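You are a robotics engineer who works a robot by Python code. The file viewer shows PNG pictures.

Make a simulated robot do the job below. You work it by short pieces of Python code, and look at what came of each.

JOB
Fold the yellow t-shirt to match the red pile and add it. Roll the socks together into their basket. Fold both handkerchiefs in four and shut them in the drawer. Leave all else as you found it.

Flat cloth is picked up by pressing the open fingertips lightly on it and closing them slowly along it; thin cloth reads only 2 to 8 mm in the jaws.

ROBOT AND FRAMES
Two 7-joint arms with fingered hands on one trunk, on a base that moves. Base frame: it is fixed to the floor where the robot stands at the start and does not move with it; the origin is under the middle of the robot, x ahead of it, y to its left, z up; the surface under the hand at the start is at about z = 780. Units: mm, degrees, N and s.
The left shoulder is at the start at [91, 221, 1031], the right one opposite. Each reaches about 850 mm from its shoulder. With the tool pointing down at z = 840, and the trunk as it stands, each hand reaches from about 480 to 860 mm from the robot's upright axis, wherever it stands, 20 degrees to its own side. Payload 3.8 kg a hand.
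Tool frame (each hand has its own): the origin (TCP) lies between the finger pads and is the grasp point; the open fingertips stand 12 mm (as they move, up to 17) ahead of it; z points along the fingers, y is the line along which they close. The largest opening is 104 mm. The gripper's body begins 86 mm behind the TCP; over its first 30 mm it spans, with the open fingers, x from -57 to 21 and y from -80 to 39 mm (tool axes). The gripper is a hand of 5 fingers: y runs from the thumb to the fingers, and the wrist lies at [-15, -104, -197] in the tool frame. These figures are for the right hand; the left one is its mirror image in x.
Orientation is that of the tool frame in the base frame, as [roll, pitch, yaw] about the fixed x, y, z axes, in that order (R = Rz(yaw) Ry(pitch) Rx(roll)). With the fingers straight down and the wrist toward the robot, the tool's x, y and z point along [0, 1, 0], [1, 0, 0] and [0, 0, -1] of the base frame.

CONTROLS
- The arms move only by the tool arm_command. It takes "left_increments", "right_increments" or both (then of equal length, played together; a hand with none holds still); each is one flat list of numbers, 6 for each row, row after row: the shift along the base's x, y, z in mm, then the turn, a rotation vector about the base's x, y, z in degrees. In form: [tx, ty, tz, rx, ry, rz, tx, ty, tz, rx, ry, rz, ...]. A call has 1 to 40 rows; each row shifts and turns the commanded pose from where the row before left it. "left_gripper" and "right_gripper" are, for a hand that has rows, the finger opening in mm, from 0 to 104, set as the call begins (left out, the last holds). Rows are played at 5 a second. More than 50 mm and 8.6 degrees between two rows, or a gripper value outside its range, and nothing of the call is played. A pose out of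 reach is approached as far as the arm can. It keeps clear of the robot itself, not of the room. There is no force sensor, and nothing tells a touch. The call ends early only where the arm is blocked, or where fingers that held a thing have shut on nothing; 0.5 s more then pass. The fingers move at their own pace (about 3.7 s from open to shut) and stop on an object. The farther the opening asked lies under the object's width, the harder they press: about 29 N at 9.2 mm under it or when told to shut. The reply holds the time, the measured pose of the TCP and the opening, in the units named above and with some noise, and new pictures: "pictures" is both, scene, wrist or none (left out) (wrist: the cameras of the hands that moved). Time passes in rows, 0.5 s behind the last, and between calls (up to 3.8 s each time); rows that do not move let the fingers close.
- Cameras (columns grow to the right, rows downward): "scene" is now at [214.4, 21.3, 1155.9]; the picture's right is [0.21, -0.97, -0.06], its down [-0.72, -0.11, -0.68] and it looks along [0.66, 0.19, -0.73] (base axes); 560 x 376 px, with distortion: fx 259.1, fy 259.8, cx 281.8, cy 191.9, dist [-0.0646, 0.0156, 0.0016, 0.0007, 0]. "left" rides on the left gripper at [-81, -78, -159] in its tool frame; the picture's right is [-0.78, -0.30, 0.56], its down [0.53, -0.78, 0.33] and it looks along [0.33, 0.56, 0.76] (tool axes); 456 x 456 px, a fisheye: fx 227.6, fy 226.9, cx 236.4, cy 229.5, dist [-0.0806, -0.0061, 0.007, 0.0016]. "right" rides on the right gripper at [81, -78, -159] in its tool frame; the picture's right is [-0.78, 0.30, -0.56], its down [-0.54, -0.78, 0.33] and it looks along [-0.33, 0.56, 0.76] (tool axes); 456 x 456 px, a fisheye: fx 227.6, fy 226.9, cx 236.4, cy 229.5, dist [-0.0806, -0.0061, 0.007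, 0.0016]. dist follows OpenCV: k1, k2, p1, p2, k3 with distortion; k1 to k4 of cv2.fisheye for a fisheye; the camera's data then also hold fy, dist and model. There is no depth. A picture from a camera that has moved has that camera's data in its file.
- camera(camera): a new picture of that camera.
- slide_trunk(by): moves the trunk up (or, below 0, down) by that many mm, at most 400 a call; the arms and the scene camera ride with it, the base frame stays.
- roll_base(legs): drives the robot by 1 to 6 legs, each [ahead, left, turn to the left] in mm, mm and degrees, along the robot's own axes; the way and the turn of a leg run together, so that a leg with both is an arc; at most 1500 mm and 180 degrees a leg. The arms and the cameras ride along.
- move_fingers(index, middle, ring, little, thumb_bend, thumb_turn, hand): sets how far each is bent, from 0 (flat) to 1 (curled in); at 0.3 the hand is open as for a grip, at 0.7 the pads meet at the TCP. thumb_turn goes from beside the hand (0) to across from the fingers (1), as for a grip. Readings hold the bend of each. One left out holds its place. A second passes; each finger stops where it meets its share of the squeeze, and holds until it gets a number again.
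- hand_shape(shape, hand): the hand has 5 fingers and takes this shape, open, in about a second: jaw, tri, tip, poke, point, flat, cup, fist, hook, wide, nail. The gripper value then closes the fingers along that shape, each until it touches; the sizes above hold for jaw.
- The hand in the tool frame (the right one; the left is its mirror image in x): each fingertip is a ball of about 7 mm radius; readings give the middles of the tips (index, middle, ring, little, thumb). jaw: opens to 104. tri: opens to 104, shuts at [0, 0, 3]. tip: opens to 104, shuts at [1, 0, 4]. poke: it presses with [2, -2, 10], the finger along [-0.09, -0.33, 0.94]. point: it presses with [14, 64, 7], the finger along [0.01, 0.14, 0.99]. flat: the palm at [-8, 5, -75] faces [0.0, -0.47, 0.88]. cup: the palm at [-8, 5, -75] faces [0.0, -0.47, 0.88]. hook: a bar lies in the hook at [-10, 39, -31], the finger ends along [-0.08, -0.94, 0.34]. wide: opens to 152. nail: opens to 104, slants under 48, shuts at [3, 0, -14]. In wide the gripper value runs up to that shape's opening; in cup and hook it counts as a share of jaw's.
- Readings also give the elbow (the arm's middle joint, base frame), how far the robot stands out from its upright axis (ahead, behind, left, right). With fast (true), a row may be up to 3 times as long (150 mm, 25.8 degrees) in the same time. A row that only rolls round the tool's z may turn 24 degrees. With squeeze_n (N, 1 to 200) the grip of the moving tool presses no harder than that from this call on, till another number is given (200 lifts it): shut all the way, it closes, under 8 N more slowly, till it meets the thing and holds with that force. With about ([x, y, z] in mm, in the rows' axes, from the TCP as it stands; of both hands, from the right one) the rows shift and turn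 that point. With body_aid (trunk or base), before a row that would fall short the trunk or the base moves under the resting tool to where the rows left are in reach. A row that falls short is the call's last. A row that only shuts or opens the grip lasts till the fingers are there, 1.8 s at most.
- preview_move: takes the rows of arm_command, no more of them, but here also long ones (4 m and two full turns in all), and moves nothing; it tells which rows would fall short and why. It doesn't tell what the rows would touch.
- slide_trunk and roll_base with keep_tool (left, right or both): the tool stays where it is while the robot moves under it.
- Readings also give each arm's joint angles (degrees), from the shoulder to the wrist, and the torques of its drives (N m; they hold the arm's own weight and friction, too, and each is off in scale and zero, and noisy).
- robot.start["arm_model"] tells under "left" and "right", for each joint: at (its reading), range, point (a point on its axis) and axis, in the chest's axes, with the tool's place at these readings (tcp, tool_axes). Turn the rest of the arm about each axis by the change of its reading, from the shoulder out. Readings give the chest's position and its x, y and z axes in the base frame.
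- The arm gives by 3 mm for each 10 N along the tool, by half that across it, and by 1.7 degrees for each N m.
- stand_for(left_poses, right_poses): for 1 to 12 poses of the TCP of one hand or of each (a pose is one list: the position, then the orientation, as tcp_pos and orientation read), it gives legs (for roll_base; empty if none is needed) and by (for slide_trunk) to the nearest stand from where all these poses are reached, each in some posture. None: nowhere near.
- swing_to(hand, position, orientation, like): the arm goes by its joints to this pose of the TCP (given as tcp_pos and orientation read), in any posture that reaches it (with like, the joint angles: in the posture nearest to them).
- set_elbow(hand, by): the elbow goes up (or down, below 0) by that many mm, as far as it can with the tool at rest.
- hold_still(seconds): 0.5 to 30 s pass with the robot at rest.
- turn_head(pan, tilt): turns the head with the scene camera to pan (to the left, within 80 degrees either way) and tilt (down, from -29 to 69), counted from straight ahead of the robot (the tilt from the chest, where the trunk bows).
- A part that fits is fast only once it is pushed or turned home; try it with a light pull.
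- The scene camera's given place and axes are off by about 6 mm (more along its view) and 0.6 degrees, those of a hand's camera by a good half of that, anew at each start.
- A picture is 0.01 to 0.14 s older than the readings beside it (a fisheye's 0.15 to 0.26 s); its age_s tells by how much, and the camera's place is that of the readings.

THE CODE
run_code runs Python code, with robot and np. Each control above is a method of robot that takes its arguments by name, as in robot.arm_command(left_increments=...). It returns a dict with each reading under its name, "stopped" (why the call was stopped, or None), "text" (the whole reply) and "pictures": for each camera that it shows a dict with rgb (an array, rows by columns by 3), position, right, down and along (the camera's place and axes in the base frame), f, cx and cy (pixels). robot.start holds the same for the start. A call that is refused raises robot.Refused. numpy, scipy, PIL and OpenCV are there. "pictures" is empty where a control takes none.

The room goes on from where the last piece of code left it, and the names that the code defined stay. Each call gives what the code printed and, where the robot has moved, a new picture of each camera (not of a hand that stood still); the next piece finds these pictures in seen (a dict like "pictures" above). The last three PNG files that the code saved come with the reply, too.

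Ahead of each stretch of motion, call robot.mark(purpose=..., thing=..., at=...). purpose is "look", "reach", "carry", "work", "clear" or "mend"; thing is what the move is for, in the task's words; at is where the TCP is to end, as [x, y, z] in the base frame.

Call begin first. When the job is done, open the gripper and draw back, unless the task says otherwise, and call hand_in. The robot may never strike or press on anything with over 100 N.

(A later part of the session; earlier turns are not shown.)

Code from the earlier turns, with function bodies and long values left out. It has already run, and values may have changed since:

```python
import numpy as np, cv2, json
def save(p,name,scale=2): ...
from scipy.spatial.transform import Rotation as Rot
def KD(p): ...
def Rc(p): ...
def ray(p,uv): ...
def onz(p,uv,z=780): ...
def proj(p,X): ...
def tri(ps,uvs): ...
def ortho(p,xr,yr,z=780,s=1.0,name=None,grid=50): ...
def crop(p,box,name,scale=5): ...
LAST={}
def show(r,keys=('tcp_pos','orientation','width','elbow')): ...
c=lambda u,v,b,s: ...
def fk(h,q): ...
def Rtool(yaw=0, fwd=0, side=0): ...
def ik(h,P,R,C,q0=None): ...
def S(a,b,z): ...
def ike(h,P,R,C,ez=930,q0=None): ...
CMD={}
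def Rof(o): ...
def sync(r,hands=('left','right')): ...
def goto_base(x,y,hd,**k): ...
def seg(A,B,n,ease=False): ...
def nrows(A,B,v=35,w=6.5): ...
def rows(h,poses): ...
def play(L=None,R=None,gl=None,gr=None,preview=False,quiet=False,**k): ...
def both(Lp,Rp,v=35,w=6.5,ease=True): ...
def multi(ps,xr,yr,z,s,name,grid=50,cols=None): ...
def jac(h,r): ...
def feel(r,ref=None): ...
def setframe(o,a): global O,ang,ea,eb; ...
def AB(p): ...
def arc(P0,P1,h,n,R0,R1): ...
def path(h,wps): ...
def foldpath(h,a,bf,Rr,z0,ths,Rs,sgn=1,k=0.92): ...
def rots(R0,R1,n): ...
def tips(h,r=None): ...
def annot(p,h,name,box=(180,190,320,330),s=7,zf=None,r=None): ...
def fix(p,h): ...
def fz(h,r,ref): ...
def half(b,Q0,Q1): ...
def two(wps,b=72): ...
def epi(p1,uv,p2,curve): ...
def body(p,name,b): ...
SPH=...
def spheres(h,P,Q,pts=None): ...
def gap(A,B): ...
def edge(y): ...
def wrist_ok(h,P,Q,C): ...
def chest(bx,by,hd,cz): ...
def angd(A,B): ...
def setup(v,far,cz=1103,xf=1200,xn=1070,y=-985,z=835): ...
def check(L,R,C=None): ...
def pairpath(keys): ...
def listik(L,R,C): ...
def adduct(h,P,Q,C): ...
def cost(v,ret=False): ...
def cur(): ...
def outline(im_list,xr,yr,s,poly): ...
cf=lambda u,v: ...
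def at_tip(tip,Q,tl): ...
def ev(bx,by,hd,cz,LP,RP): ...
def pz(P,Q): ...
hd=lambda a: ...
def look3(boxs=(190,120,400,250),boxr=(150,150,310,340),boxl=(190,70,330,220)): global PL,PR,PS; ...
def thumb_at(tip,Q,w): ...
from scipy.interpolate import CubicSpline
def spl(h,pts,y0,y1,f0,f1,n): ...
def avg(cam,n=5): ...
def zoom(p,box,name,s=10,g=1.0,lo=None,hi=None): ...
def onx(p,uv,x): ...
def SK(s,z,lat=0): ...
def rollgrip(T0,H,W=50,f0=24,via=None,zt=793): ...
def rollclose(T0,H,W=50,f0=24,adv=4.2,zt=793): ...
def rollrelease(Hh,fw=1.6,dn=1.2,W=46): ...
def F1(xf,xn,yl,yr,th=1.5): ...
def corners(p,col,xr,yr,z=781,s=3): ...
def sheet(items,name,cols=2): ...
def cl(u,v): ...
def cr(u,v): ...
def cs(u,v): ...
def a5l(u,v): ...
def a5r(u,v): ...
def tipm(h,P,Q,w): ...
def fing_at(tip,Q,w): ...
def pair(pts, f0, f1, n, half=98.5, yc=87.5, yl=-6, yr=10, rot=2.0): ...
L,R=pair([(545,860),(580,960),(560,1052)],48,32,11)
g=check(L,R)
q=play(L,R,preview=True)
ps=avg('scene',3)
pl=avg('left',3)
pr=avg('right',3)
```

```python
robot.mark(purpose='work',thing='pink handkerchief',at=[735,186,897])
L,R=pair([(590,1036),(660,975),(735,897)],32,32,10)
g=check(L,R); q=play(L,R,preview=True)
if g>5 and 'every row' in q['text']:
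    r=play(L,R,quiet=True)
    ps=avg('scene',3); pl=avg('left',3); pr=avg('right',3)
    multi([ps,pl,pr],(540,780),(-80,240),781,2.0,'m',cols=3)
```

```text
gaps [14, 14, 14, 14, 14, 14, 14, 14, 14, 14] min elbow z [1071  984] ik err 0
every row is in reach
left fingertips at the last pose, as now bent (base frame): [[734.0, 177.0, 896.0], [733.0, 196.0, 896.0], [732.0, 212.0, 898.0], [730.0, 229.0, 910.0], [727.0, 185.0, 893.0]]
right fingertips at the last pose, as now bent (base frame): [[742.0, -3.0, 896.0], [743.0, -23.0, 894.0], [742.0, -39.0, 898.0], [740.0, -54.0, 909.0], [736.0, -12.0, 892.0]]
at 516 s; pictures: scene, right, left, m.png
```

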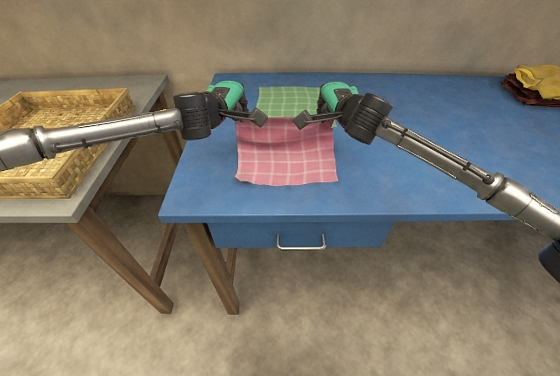

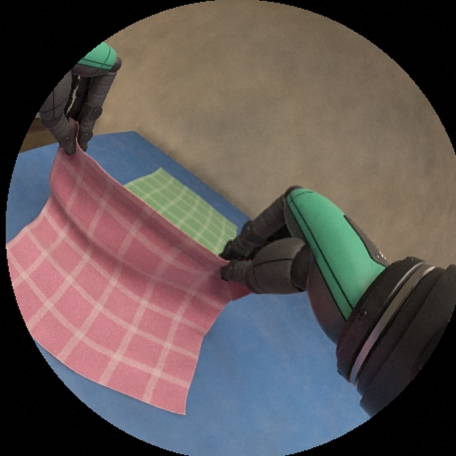

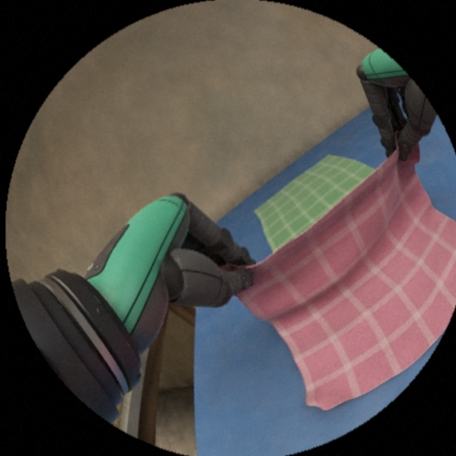

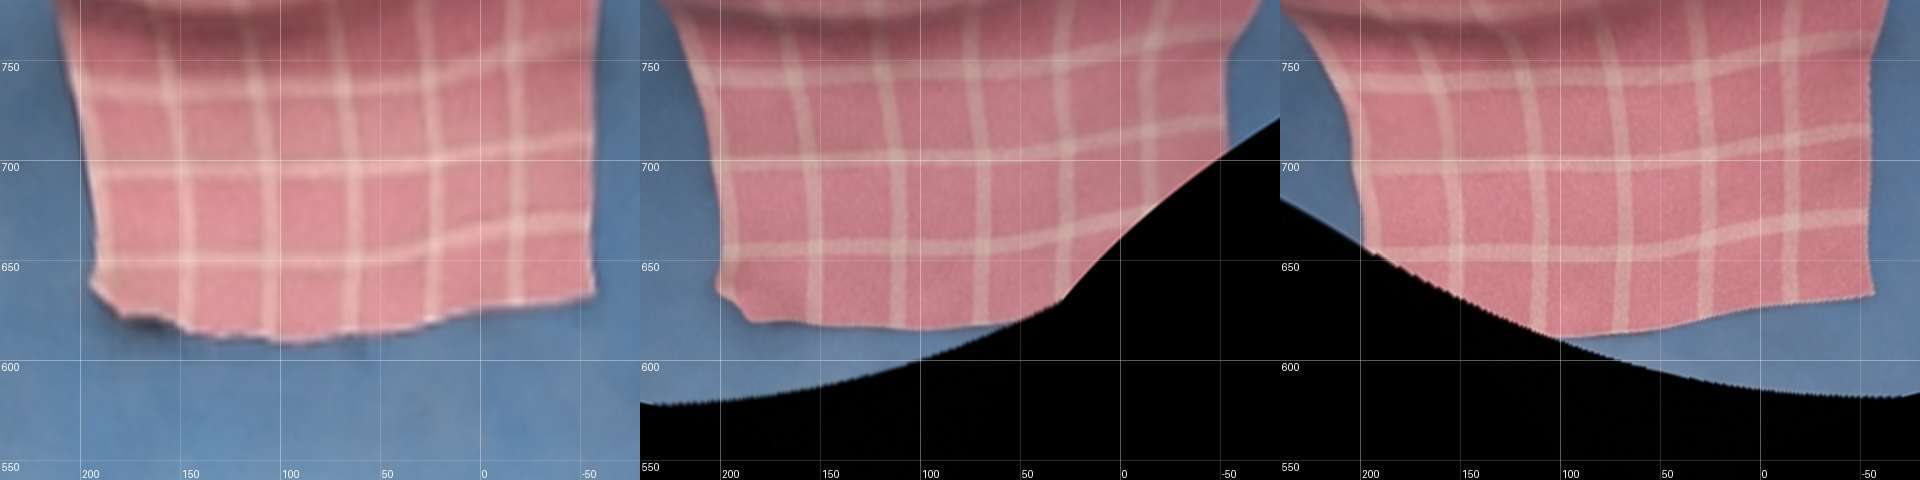

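```python
robot.mark(purpose='work',thing='pink handkerchief',at=[630,181,806])
L,R=pair([(700,880,86),(662,848,84),(637,808,83)],32,38,8,rot=3.5)
g=check(L,R); q=play(L,R,preview=True)
if g>5 and 'every row' in q['text']:
    r=play(L,R,quiet=True)
    ps=avg('scene',3); pl=avg('left',3); pr=avg('right',3)
    multi([ps],(570,790),(-90,240),783,3.5,'m',cols=1,grid=20)
    sheet([(pl,(170,110,456,340),3),(pr,(20,110,306,340),3)],'z')
```

```text
gaps [15, 15, 15, 16, 16, 17, 17, 17] min elbow z [1016  929] ik err 0
every row is in reach
left fingertips at the last pose, as now bent (base frame): [[633.0, 172.0, 808.0], [632.0, 192.0, 807.0], [632.0, 208.0, 808.0], [628.0, 224.0, 820.0], [627.0, 180.0, 804.0]]
right fingertips at the last pose, as now bent (base frame): [[646.0, -8.0, 807.0], [647.0, -28.0, 805.0], [646.0, -43.0, 808.0], [643.0, -59.0, 819.0], [642.0, -16.0, 803.0]]
at 520 s; pictures: scene, right, left, m.png, z.png
```

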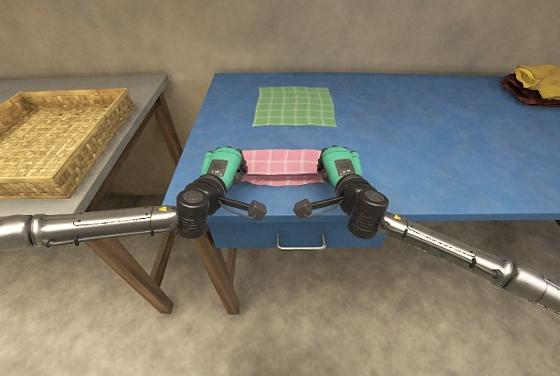

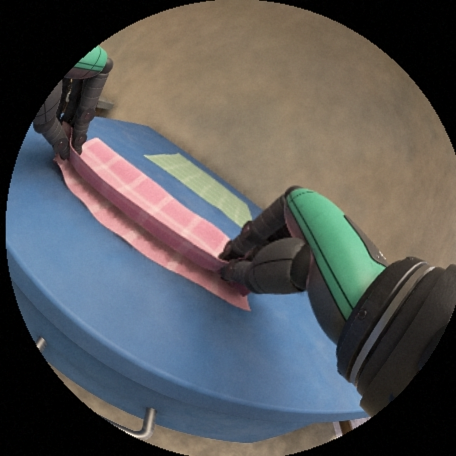

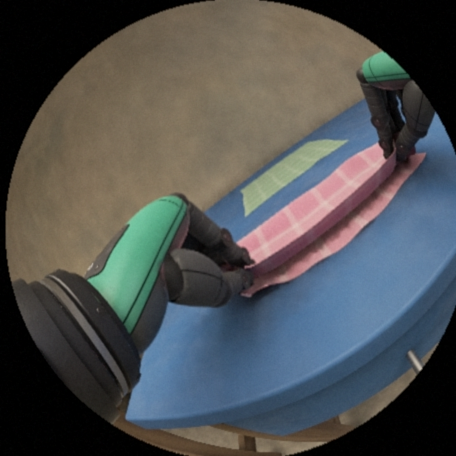

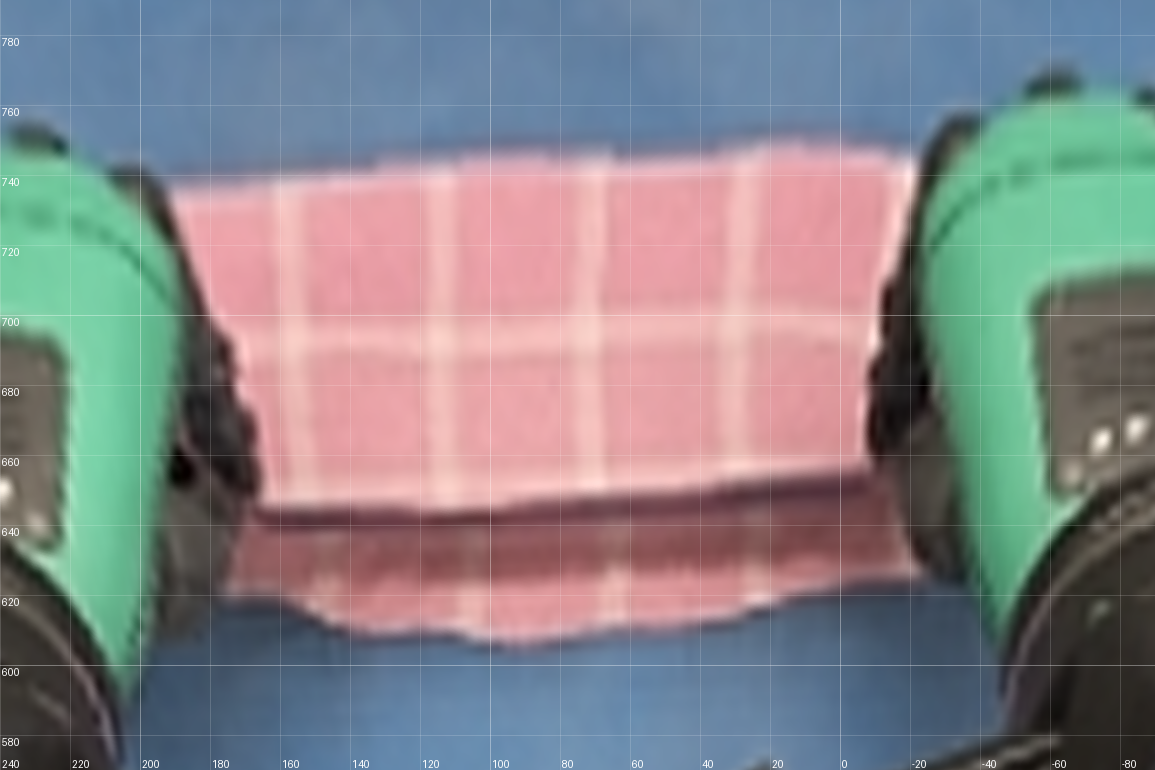

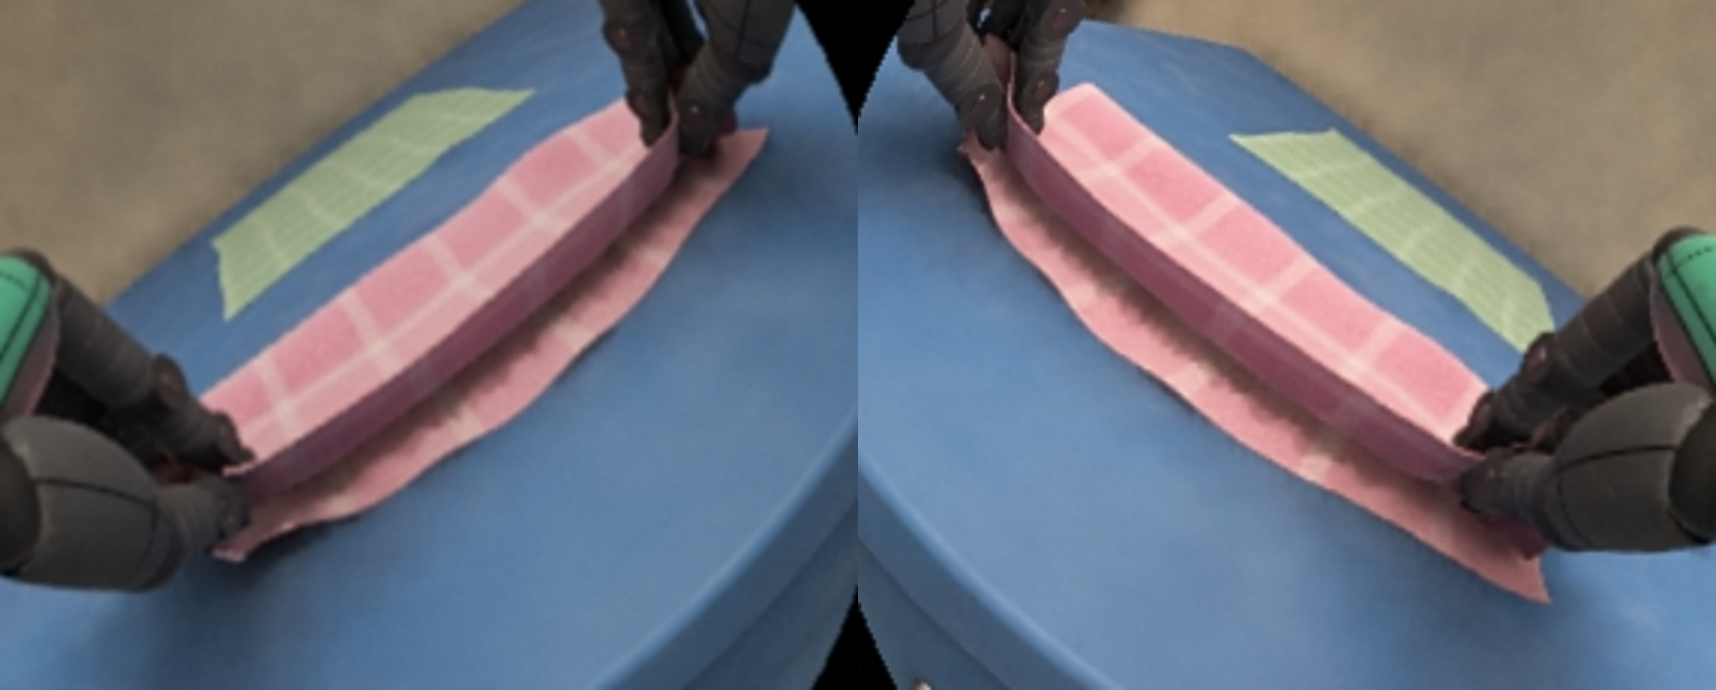

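```python
robot.mark(purpose='clear',thing='pink handkerchief',at=[600,178,850])
d=np.array([3,-6,-3.])
(PL,QL),(PR,QR)=CMD['left'],CMD['right']
r=play([(PL+d,QL)],[(PR+d,QR)],quiet=True)
thL=PL+d+QL@[0,-6,3]; thR=PR+d+QR@[0,-6,3]
L=[];R=[]
for i,(dx,dz) in enumerate([(-1,0),(-3,0),(-7,0),(-13,1),(-22,3),(-32,10),(-40,26),(-44,44)]):
    w=min(32,5.6*(i+1)-2)
    L.append((thumb_at(thL+[dx,0,dz],QL,w),QL)); R.append((thumb_at(thR+[dx,0,dz],QR,w),QR))
if check(L,R)>5:
    r=play(L,R,gl=32,gr=32,quiet=True)
    ps=avg('scene',3); pl=avg('left',3); pr=avg('right',3)
    multi([ps],(570,790),(-90,240),783,3.5,'m',cols=1,grid=20)
    sheet([(pl,(170,110,456,370),3),(pr,(20,110,306,370),3)],'z')
```

```text
gaps [16, 16, 15, 14, 14, 13, 13, 13] min elbow z [1012  930] ik err 0
at 522 s; pictures: scene, right, left, m.png, z.png
```

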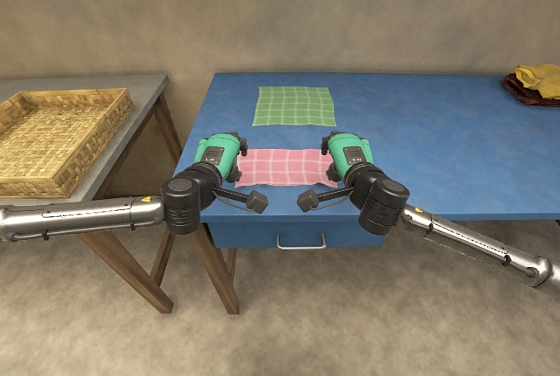

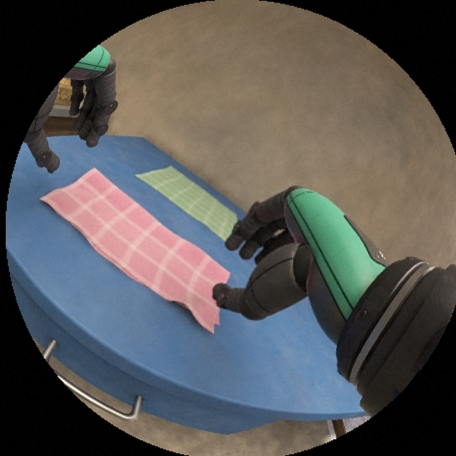

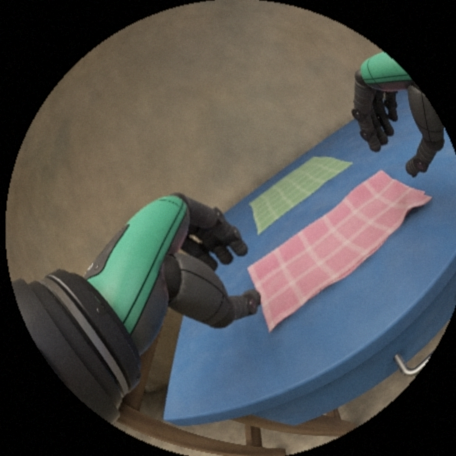

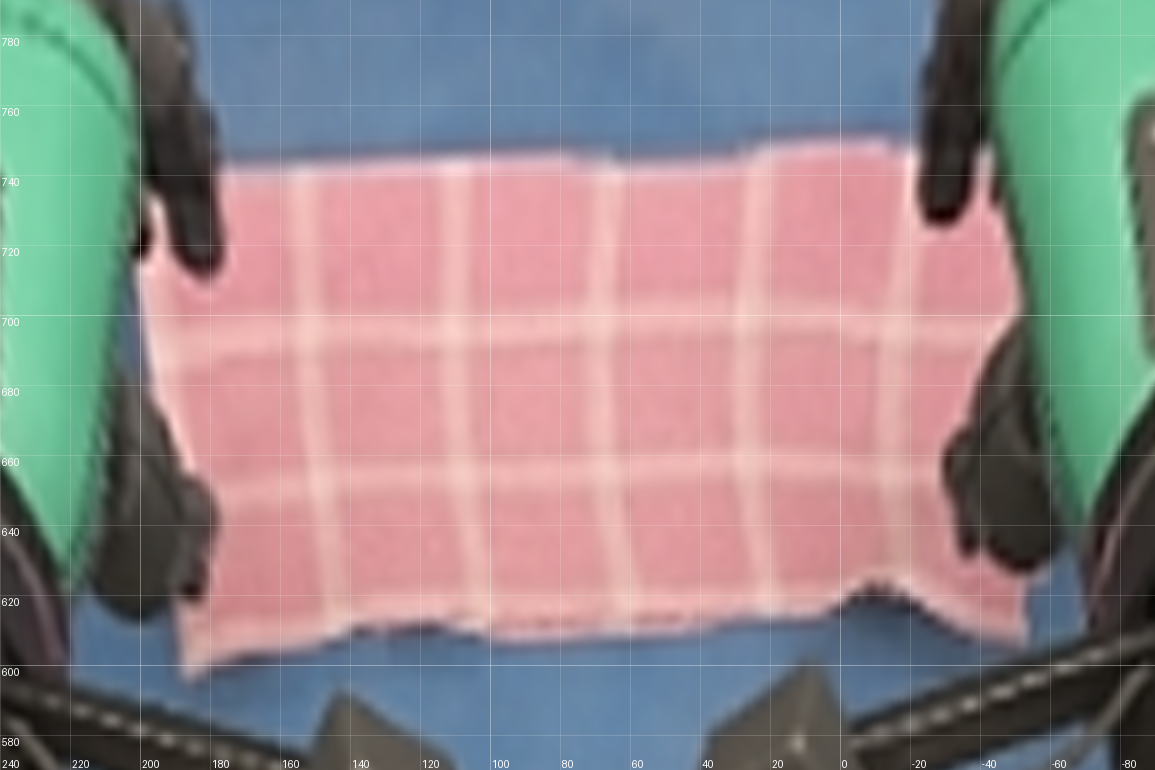

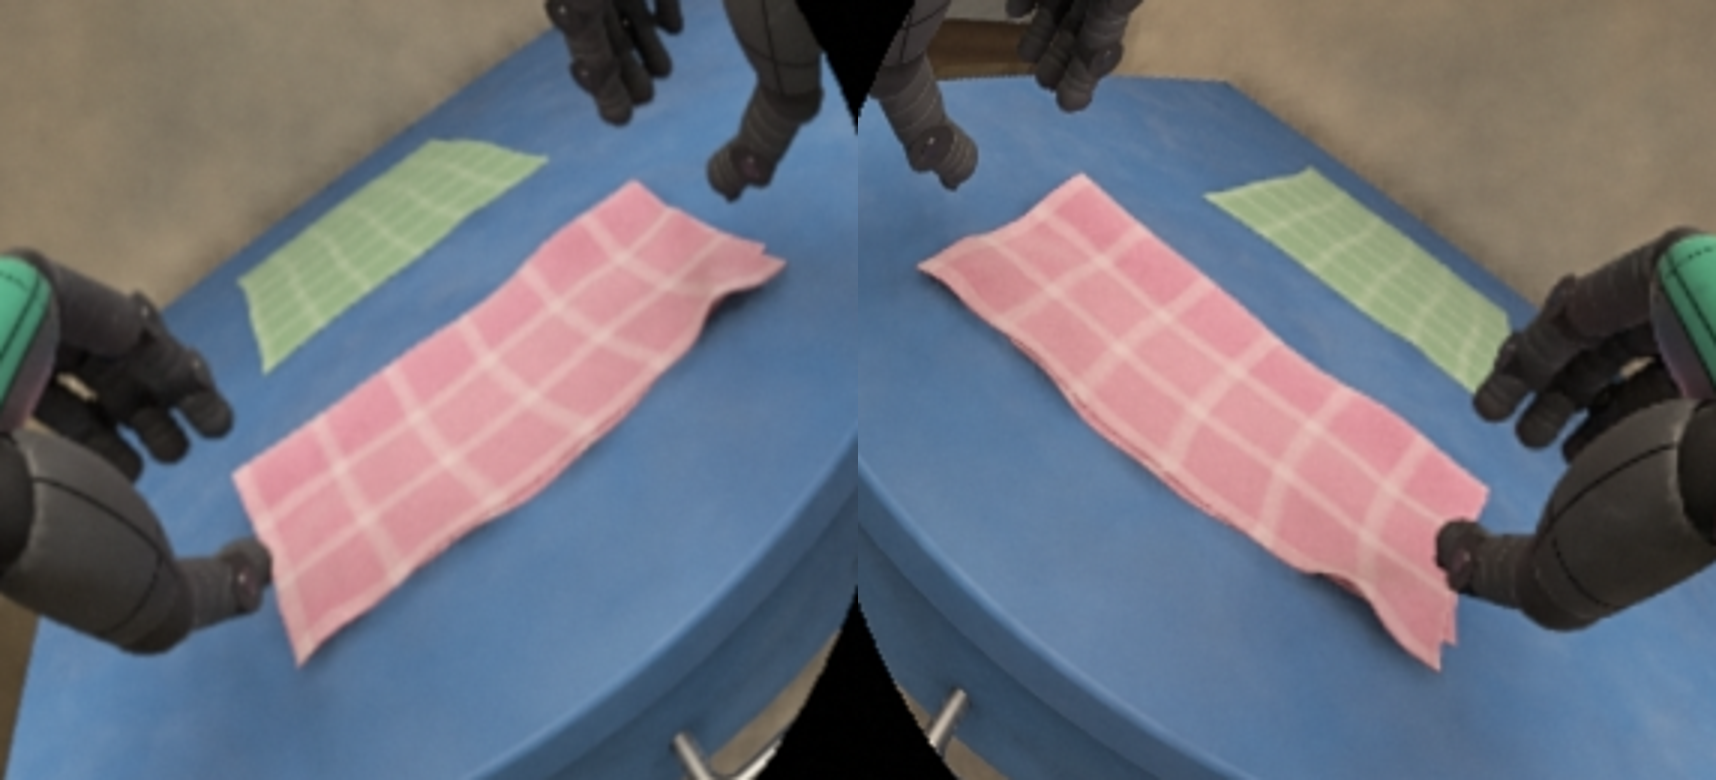

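```python
ev(8.5,49.8,2.4,1104,[((512,85,775),Rtool(-24,48,0)),((560,-85,1040),Rtool(-24,32,0)),((690,-85,900),Rtool(-24,32,0)),((570,-85,806),Rtool(-24,38,0))],[((675,72,796),Rtool(93,0,0)),((622,40,796),Rtool(2,0,0)),((516,-5,775),Rtool(28,48,0)),((560,-175,1040),Rtool(28,32,0)),((690,-175,900),Rtool(28,32,0)),((570,-175,806),Rtool(28,38,0))])
for V in (20,24,28,32):
    print(V,[round(gap(spheres('left',np.array([512,85,775.]),Rtool(2-V,f,0)),spheres('right',np.array([516,-5,775.]),Rtool(2+V,f,0)))) for f in (30,40,48)])
print(SPH)
C0=np.array([675,73,796.]); Q0=Rtool(93,0.7,0)
R=spl('right',[(635,15,870),(668,64,840),C0+[0,0,14]],10,93,38,0.7,13)
L=path('left',[((545,265,860),Rtool(-22,40,0),6)])
g=check(L,R); q=play(L,R,preview=True)
```

```text
--- 8.5 49.8 2.4 1104
l (512, 85, 775) [  73.   46. -110.  116.  -49.  -57.  115.] e 0 w 238 ad -42 el [249. 471. 979.]
l (560, -85, 1040) [103.  15. -82. 106.  29. -70.  73.] e 0 w 193 ad -9 el [ 354.  332. 1108.]
l (690, -85, 900) [ 91.   7. -90.  74.  17. -43.  73.] e 0 w 83 ad -1 el [ 355.  291. 1042.]
l (570, -85, 806) [ 75.  14. -96.  96. -15. -57.  91.] e 0 w 154 ad -9 el [323. 327. 963.]
r (675, 72, 796) [ 90.  -5. -72.  11. 106. -74. -83.] e 9 w -18 ad 9 el [ 368. -105. 1048.]
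r (622, 40, 796) [ 76.  25. -75.  89.  35. -75.  64.] e 0 w 132 ad -21 el [ 342. -257.  986.]
r (516, -5, 775) [ 58.  58. -94. 119. -57. -47. 116.] e 0 w 249 ad -53 el [ 223. -396.  972.]
r (560, -175, 1040) [ 87.  90. -65. 126.  76. -31.  21.] e 0 w 280 ad -84 el [ 126. -459. 1102.]
r (690, -175, 900) [ 78.  66. -74.  95.  72. -16.   9.] e 0 w 153 ad -61 el [ 230. -419. 1046.]
r (570, -175, 806) [ 70.  81. -92. 114. 117.  17. -41.] e 0 w 228 ad -75 el [ 161. -449. 1056.]
20 [-26, -15, -10]
24 [-2, 10, 17]
28 [21, 35, 43]
32 [45, 60, 67]
[[ -15.   12.  -15.   26.]
 [ -15.   25.  -55.   35.]
 [ -15.  -10.  -95.   45.]
 [   0.  -32.  -40.   22.]
 [ -15.  -62. -140.   42.]
 [ -15. -104. -197.   55.]
 [  81.  -78. -159.   32.]
 [  42.  -82. -168.   16.]]
gaps [49, 86, 123, 161, 197, 216, 209, 201, 193, 185, 179, 173, 167] min elbow z [1041  960] ik err 6
right hand would fall short: row 13 (row 13: the arm is stretched; short by 4.0 mm and 2.0 degrees; the last pose is in reach with the trunk moved by -150.0 mm; with body_aid the robot looks for a place from which the rows are in reach)
left fingertips at the last pose, as now bent (base frame): [[560.0, 252.0, 872.0], [567.0, 267.0, 873.0], [570.0, 283.0, 875.0], [570.0, 300.0, 886.0], [528.0, 271.0, 843.0]]
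right fingertips at the last pose, as now bent (base frame): [[666.0, 96.0, 807.0], [683.0, 97.0, 807.0], [700.0, 97.0, 811.0], [715.0, 101.0, 823.0], [675.0, 49.0, 807.0]]
at 522 s; pictures: scene
```

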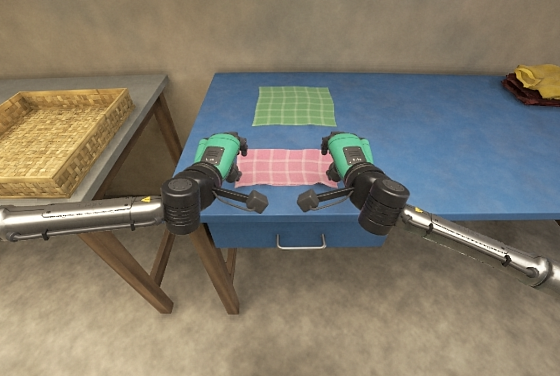

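```python
C0=np.array([672,72,796.]); Y0=72; Q0=Rtool(Y0,0.7,0)
R=spl('right',[(635,15,872),(666,64,846),C0+[0,0,14]],10,Y0,38,0.7,13)
L=path('left',[((545,265,860),Rtool(-22,40,0),6)])
g=check(L,R); q=play(L,R+[(C0,Q0)],preview=True)
robot.mark(purpose='reach',thing='pink handkerchief',at=C0.tolist())
if g>5 and 'every row' in q['text']:
    r=play(L,R,gr=100,gl=70,quiet=True); ref2=dict(LAST)
    r=play(None,path('right',[(C0+[0,0,5],Q0,1),(C0,Q0,1)]),quiet=True); feel(r,ref2); print(tips('right').round(1))
```

```text
gaps [44, 78, 111, 144, 177, 209, 209, 202, 196, 190, 184, 180, 176] min elbow z [1041  957] ik err 0
every row is in reach
left fingertips at the last pose, as now bent (base frame): [[560.0, 252.0, 872.0], [567.0, 267.0, 873.0], [570.0, 283.0, 875.0], [570.0, 300.0, 886.0], [528.0, 271.0, 843.0]]
right fingertips at the last pose, as now bent (base frame): [[672.0, 96.0, 793.0], [688.0, 90.0, 793.0], [704.0, 85.0, 797.0], [720.0, 83.0, 809.0], [663.0, 49.0, 793.0]]
left cmd [545. 265. 860.] err [-1.3 -0.1  0.5] w 67.6 tipz [  4.    4.5  -0.3 -11.6   2.7] tau [6.1, 1.74, 7.23, 1.73, -0.38, -0.33, 0.1] F~[0.  0.  0.1]
right cmd [672.  72. 796.] err [-1.1  0.3  1.2] w 93.7 tipz [  2.8   4.    0.  -18.4   2.1] tau [15.56, -0.14, 4.8, 2.12, 0.29, 0.52, -0.07] F~[ 0.2 -1.3  3. ]
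[[683.  128.4 795.2]
 [699.1 122.8 794. ]
 [715.7 119.2 798.1]
 [729.5 112.1 816.5]
 [653.2  17.7 794.3]]
at 527 s; pictures: scene, right, left
```

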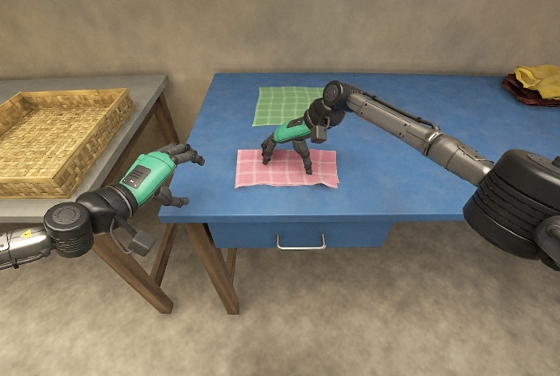

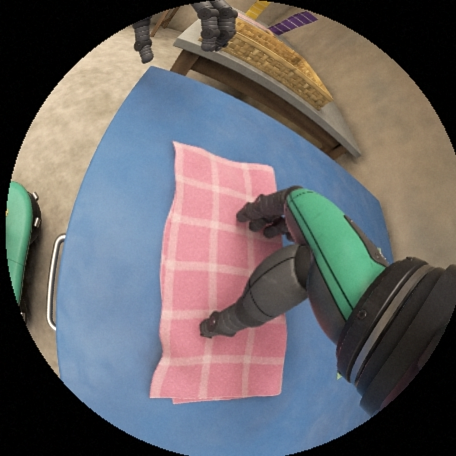

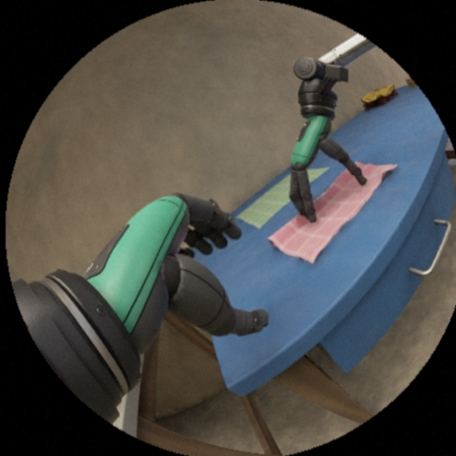

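```python
C0=np.array([672,72,794.5]); C1=np.array([626,45,794.]); 
tw=lambda s:(C0+(C1-C0)*s,Rtool(Y0-91*s,0.7,0))
robot.mark(purpose='work',thing='pink handkerchief',at=C1.tolist())
R=[tw(0)]+[tw(s) for s in (0.05,0.12,0.2,0.28)]
r=play(None,R,quiet=True); feel(r,ref2)
ps=avg('scene',2); pr=avg('right',2)
sheet([(pr,(110,110,330,430),3),(ps,(210,110,370,220),6)],'z')
```

```text
left cmd [545. 265. 860.] err [-1.3  0.1  0.4] w 67.6 tipz [  4.    4.5  -0.3 -11.6   2.7] tau [6.23, 1.53, 7.13, 1.66, -0.22, -0.35, 0.0] F~[-0.9  0.4  0.7]
right cmd [659.1  64.4 794.4] err [-1.4  0.7  2. ] w 94.0 tipz [  2.8   3.7   0.  -18.4   2.1] tau [14.43, 1.41, 5.09, 1.49, -0.19, 0.12, -0.01] F~[-1.2  0.7  4.3]
at 529 s; pictures: scene, right, z.png
```

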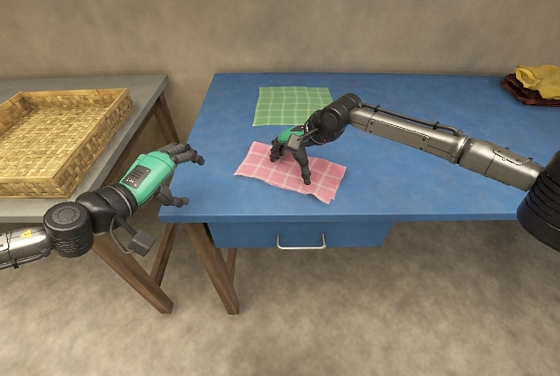

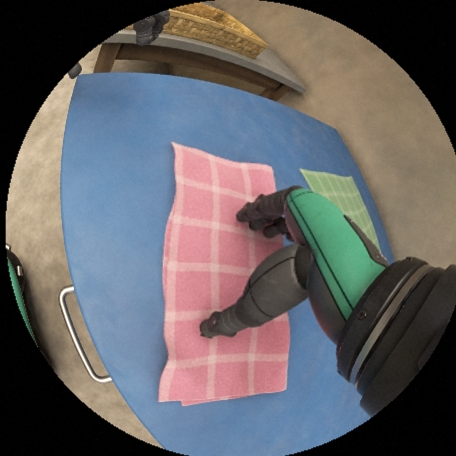

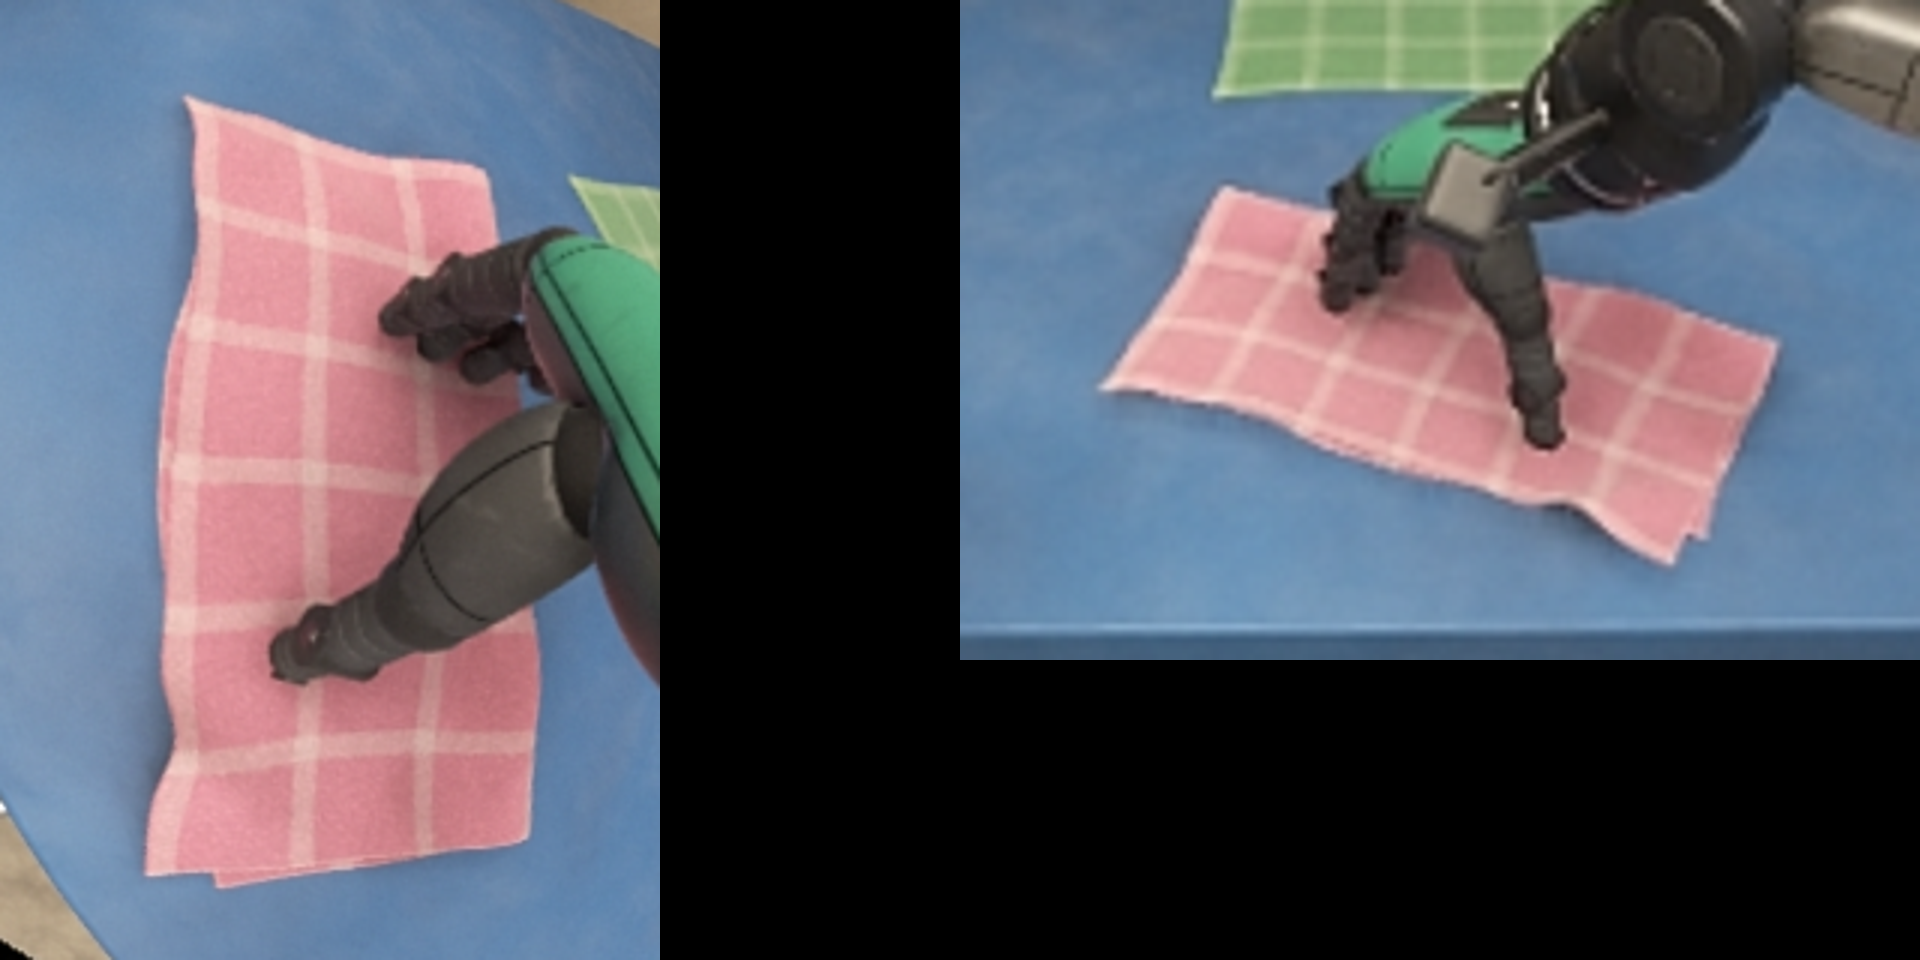

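```python
tw=lambda s:(C0+(np.array([629,45,794.3])-C0)*min(s,1),Rtool(Y0-93*s,0.7,0))
R=[tw(s) for s in np.linspace(0.28,1,10)[1:]]
print(check(None,R))
r=play(None,R,quiet=True); feel(r,ref2)
ps=avg('scene',3); pr=avg('right',3); pl=avg('left',3)
multi([ps,pr,pl],(480,780),(-50,140),782,3,'m',cols=3,grid=20)
```

```text
gaps [145, 133, 121, 110, 101, 93, 86, 82, 81] min elbow z [1064 1030] ik err 0
81
left cmd [545. 265. 860.] err [-1.2 -0.1  0.5] w 67.6 tipz [  4.    4.5  -0.3 -11.6   2.7] tau [6.27, 2.08, 6.97, 1.22, -0.33, -0.35, 0.05] F~[-0.2 -0.5  0.5]
right cmd [629.   45.  794.3] err [-1.1 -0.7  1.5] w 96.0 tipz [  2.8   3.8   0.  -18.4   1.3] tau [13.69, 0.02, 5.97, 1.17, -0.53, -0.21, -0.07] F~[-1.3  1.8  2.9]
at 531 s; pictures: scene, right, m.png
```

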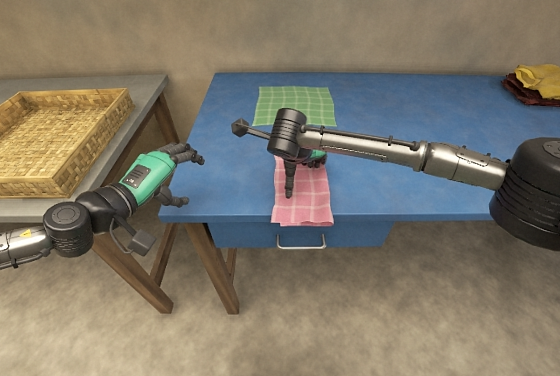

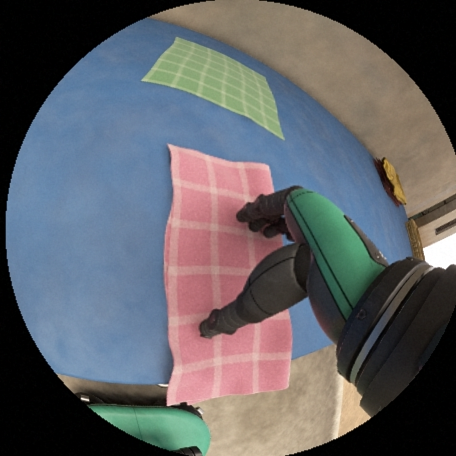

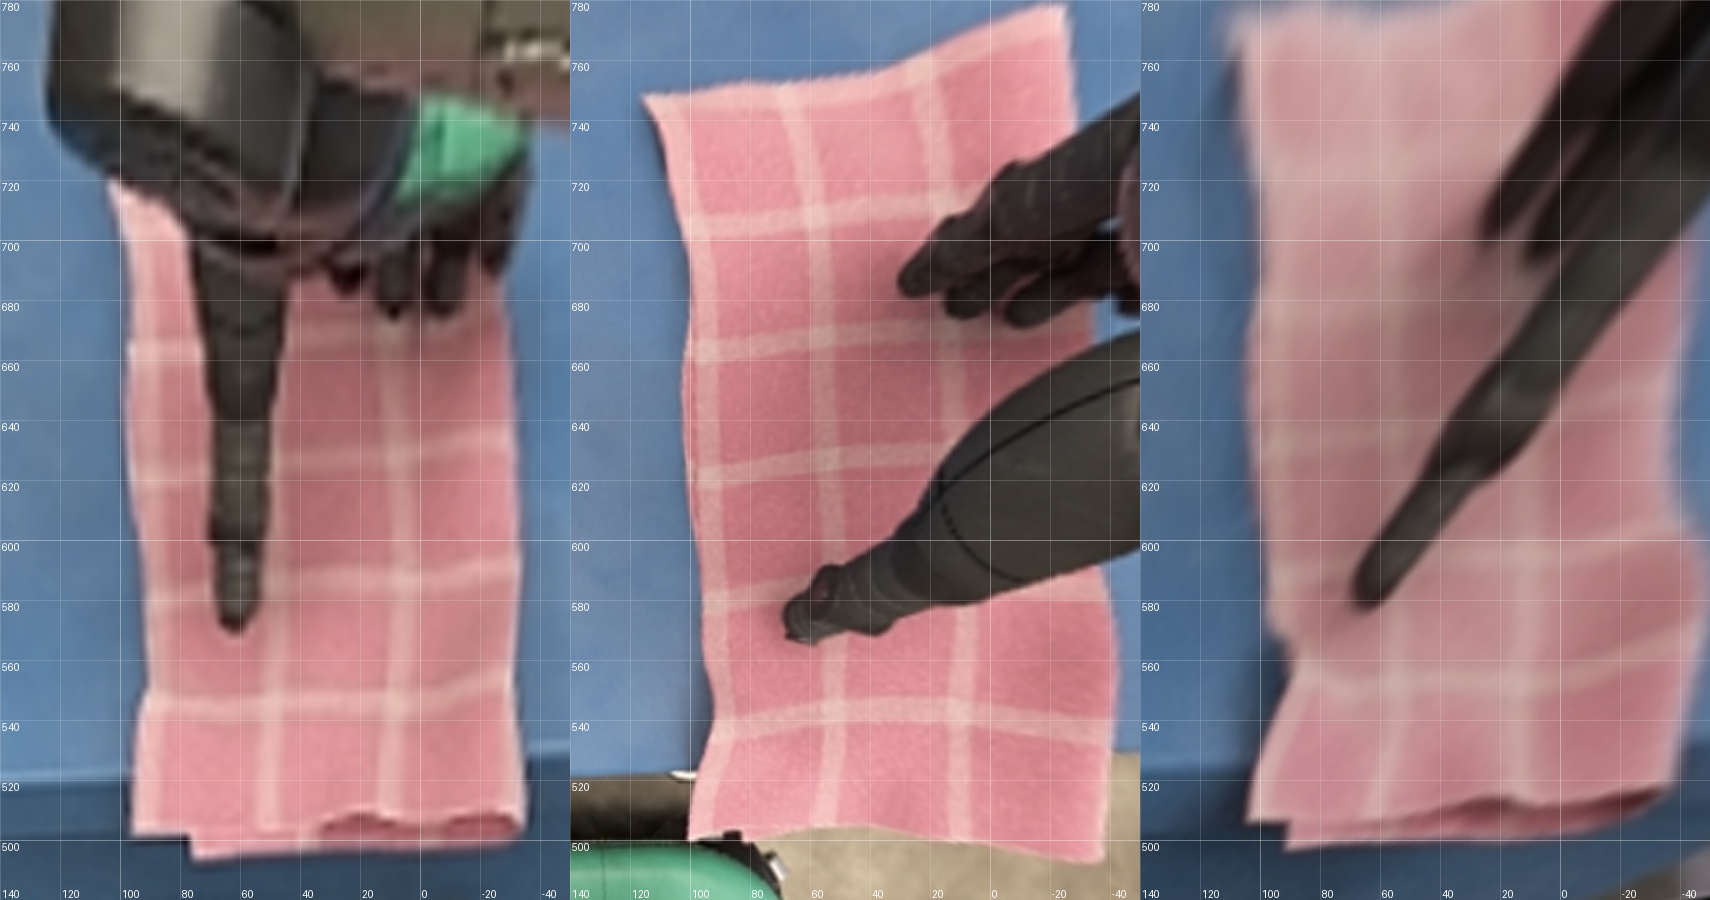

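```python
def scoop_path(h,T,yaw,W,w0,via,n,f=48):
    # thumb-tip way points 'via' (with tilt), ending under the overhang at T
    Q=Rtool(yaw,f,0); P0,Q0=CMD[h]; th0=P0+Q0@[0,-w0/2-7.5,3]
    pts=np.array([th0]+[np.array(v,float) for v in via]+[np.array(T,float)]); d=np.r_[0,np.cumsum(np.linalg.norm(np.diff(pts,axis=0),axis=1))]
    from scipy.interpolate import PchipInterpolator
    cs_=PchipInterpolator(d/d[-1],pts); rv=Rot.from_matrix(Q@Q0.T).as_rotvec(); out=[]
    for i in range(1,n+1):
        t=i/n; s=0.6*t+0.4*(3*t*t-2*t**3); w=w0+np.clip(W-w0,-5.6*i,5.6*i)
        Qi=Rot.from_rotvec(rv*min(1,i/(n-2))).as_matrix()@Q0
        out.append((thumb_at(cs_(s),Qi,w),Qi))
    print(h,[((p+q@[0,-(w0+np.clip(W-w0,-5.6*(i+1),5.6*(i+1)))/2-7.5,3]).round()[[0,2]].astype(int).tolist(),(p+q@[0,(w0+np.clip(W-w0,-5.6*(i+1),5.6*(i+1)))/2+7.5,4]).round()[[0,2]].astype(int).tolist()) for i,(p,q) in enumerate(out)])
    return out
P,Q=CMD['right']
r=play(None,[(P+[-4,0,0],Q),(P+[-4,0,14],Q)],quiet=True)
robot.mark(purpose='reach',thing='pink handkerchief',at=[535,55,778])
W=56; TL=np.array([512.5,66,750.]); TR=np.array([516.5,-18,750.])
R=scoop_path('right',TR,30,W,96,[(545,35,832),(488,-18,815),(474,-34,772),(492,-28,751)],13)
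L=scoop_path('left',TL,-26,W,68,[(490,190,835),(468,110,790),(470,86,762),(490,76,750)],13)
g=check(L,R); q=play(L,R,preview=True)
```

```text
right [([567, 815], [667, 822]), ([558, 825], [655, 840]), ([548, 832], [639, 852]), ([535, 831], [619, 857]), ([518, 828], [596, 858]), ([502, 823], [571, 856]), ([489, 816], [550, 852]), ([481, 802], [537, 842]), ([475, 780], [527, 825]), ([478, 763], [525, 811]), ([491, 751], [533, 803]), ([504, 750], [546, 802]), ([516, 750], [558, 802])]
left [([513, 833], [567, 882]), ([507, 834], [557, 881]), ([501, 835], [550, 882]), ([494, 835], [543, 883]), ([488, 834], [535, 883]), ([480, 827], [527, 876]), ([473, 813], [519, 863]), ([469, 797], [514, 848]), ([468, 781], [513, 832]), ([470, 763], [514, 815]), ([483, 752], [526, 804]), ([499, 750], [542, 802]), ([512, 750], [556, 802])]
gaps [78, 75, 74, 75, 75, 62, 53, 47, 42, 39, 40, 28, 17] min elbow z [ 956 1011] ik err 0
every row is in reach
left fingertips at the last pose, as now bent (base frame): [[556.0, 37.0, 808.0], [563.0, 53.0, 808.0], [568.0, 68.0, 811.0], [565.0, 86.0, 817.0], [507.0, 68.0, 745.0]]
right fingertips at the last pose, as now bent (base frame): [[566.0, 18.0, 819.0], [575.0, 3.0, 819.0], [582.0, -13.0, 822.0], [577.0, -33.0, 833.0], [502.0, -26.0, 735.0]]
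at 532 s; pictures: scene, right
```

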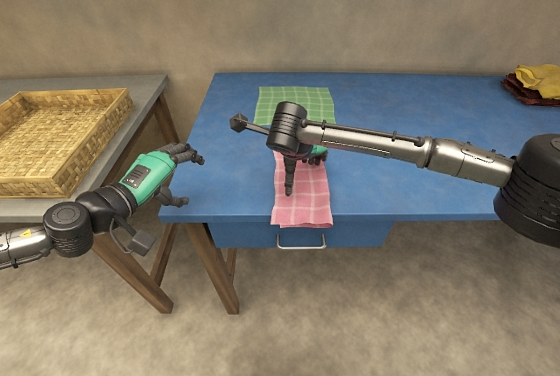

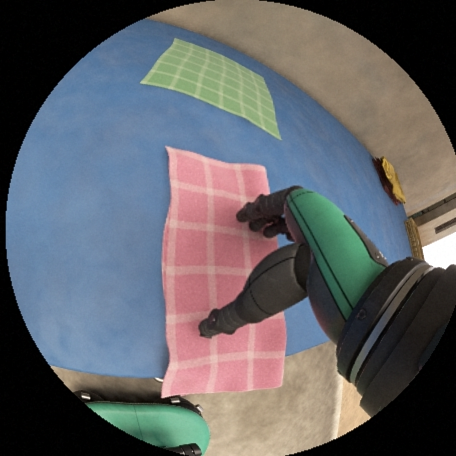

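```python
import io,contextlib
TL=np.array([512.5,68,750.]); TR=np.array([516.5,-20,750.])
with contextlib.redirect_stdout(io.StringIO()):
    R=scoop_path('right',TR,29,W,96,[(545,35,832),(488,-20,815),(474,-38,772),(492,-31,751)],13)
    L=scoop_path('left',TL,-25,W,68,[(490,190,835),(468,112,790),(470,88,762),(490,78,750)],13)
if check(L,R)>5:
    r=play(L,R,gl=W,gr=W,quiet=True); ref2=dict(LAST); print(tips('left').round(),tips('right').round())
    ps=avg('scene',3); pl=avg('left',3); pr=avg('right',3)
    sheet([(pl,(170,160,390,350),4),(pr,(80,160,300,350),4),(ps,(240,150,370,260),7)],'z')
```

```text
gaps [78, 75, 74, 75, 75, 62, 53, 47, 43, 40, 39, 26, 15] min elbow z [ 956 1011] ik err 0
[[553.  41. 802.]
 [560.  57. 803.]
 [563.  72. 806.]
 [563.  90. 816.]
 [511.  68. 751.]] [[554.   8. 802.]
 [562.  -7. 803.]
 [569. -23. 806.]
 [569. -40. 815.]
 [515. -21. 750.]]
at 535 s; pictures: scene, right, left, z.png
```

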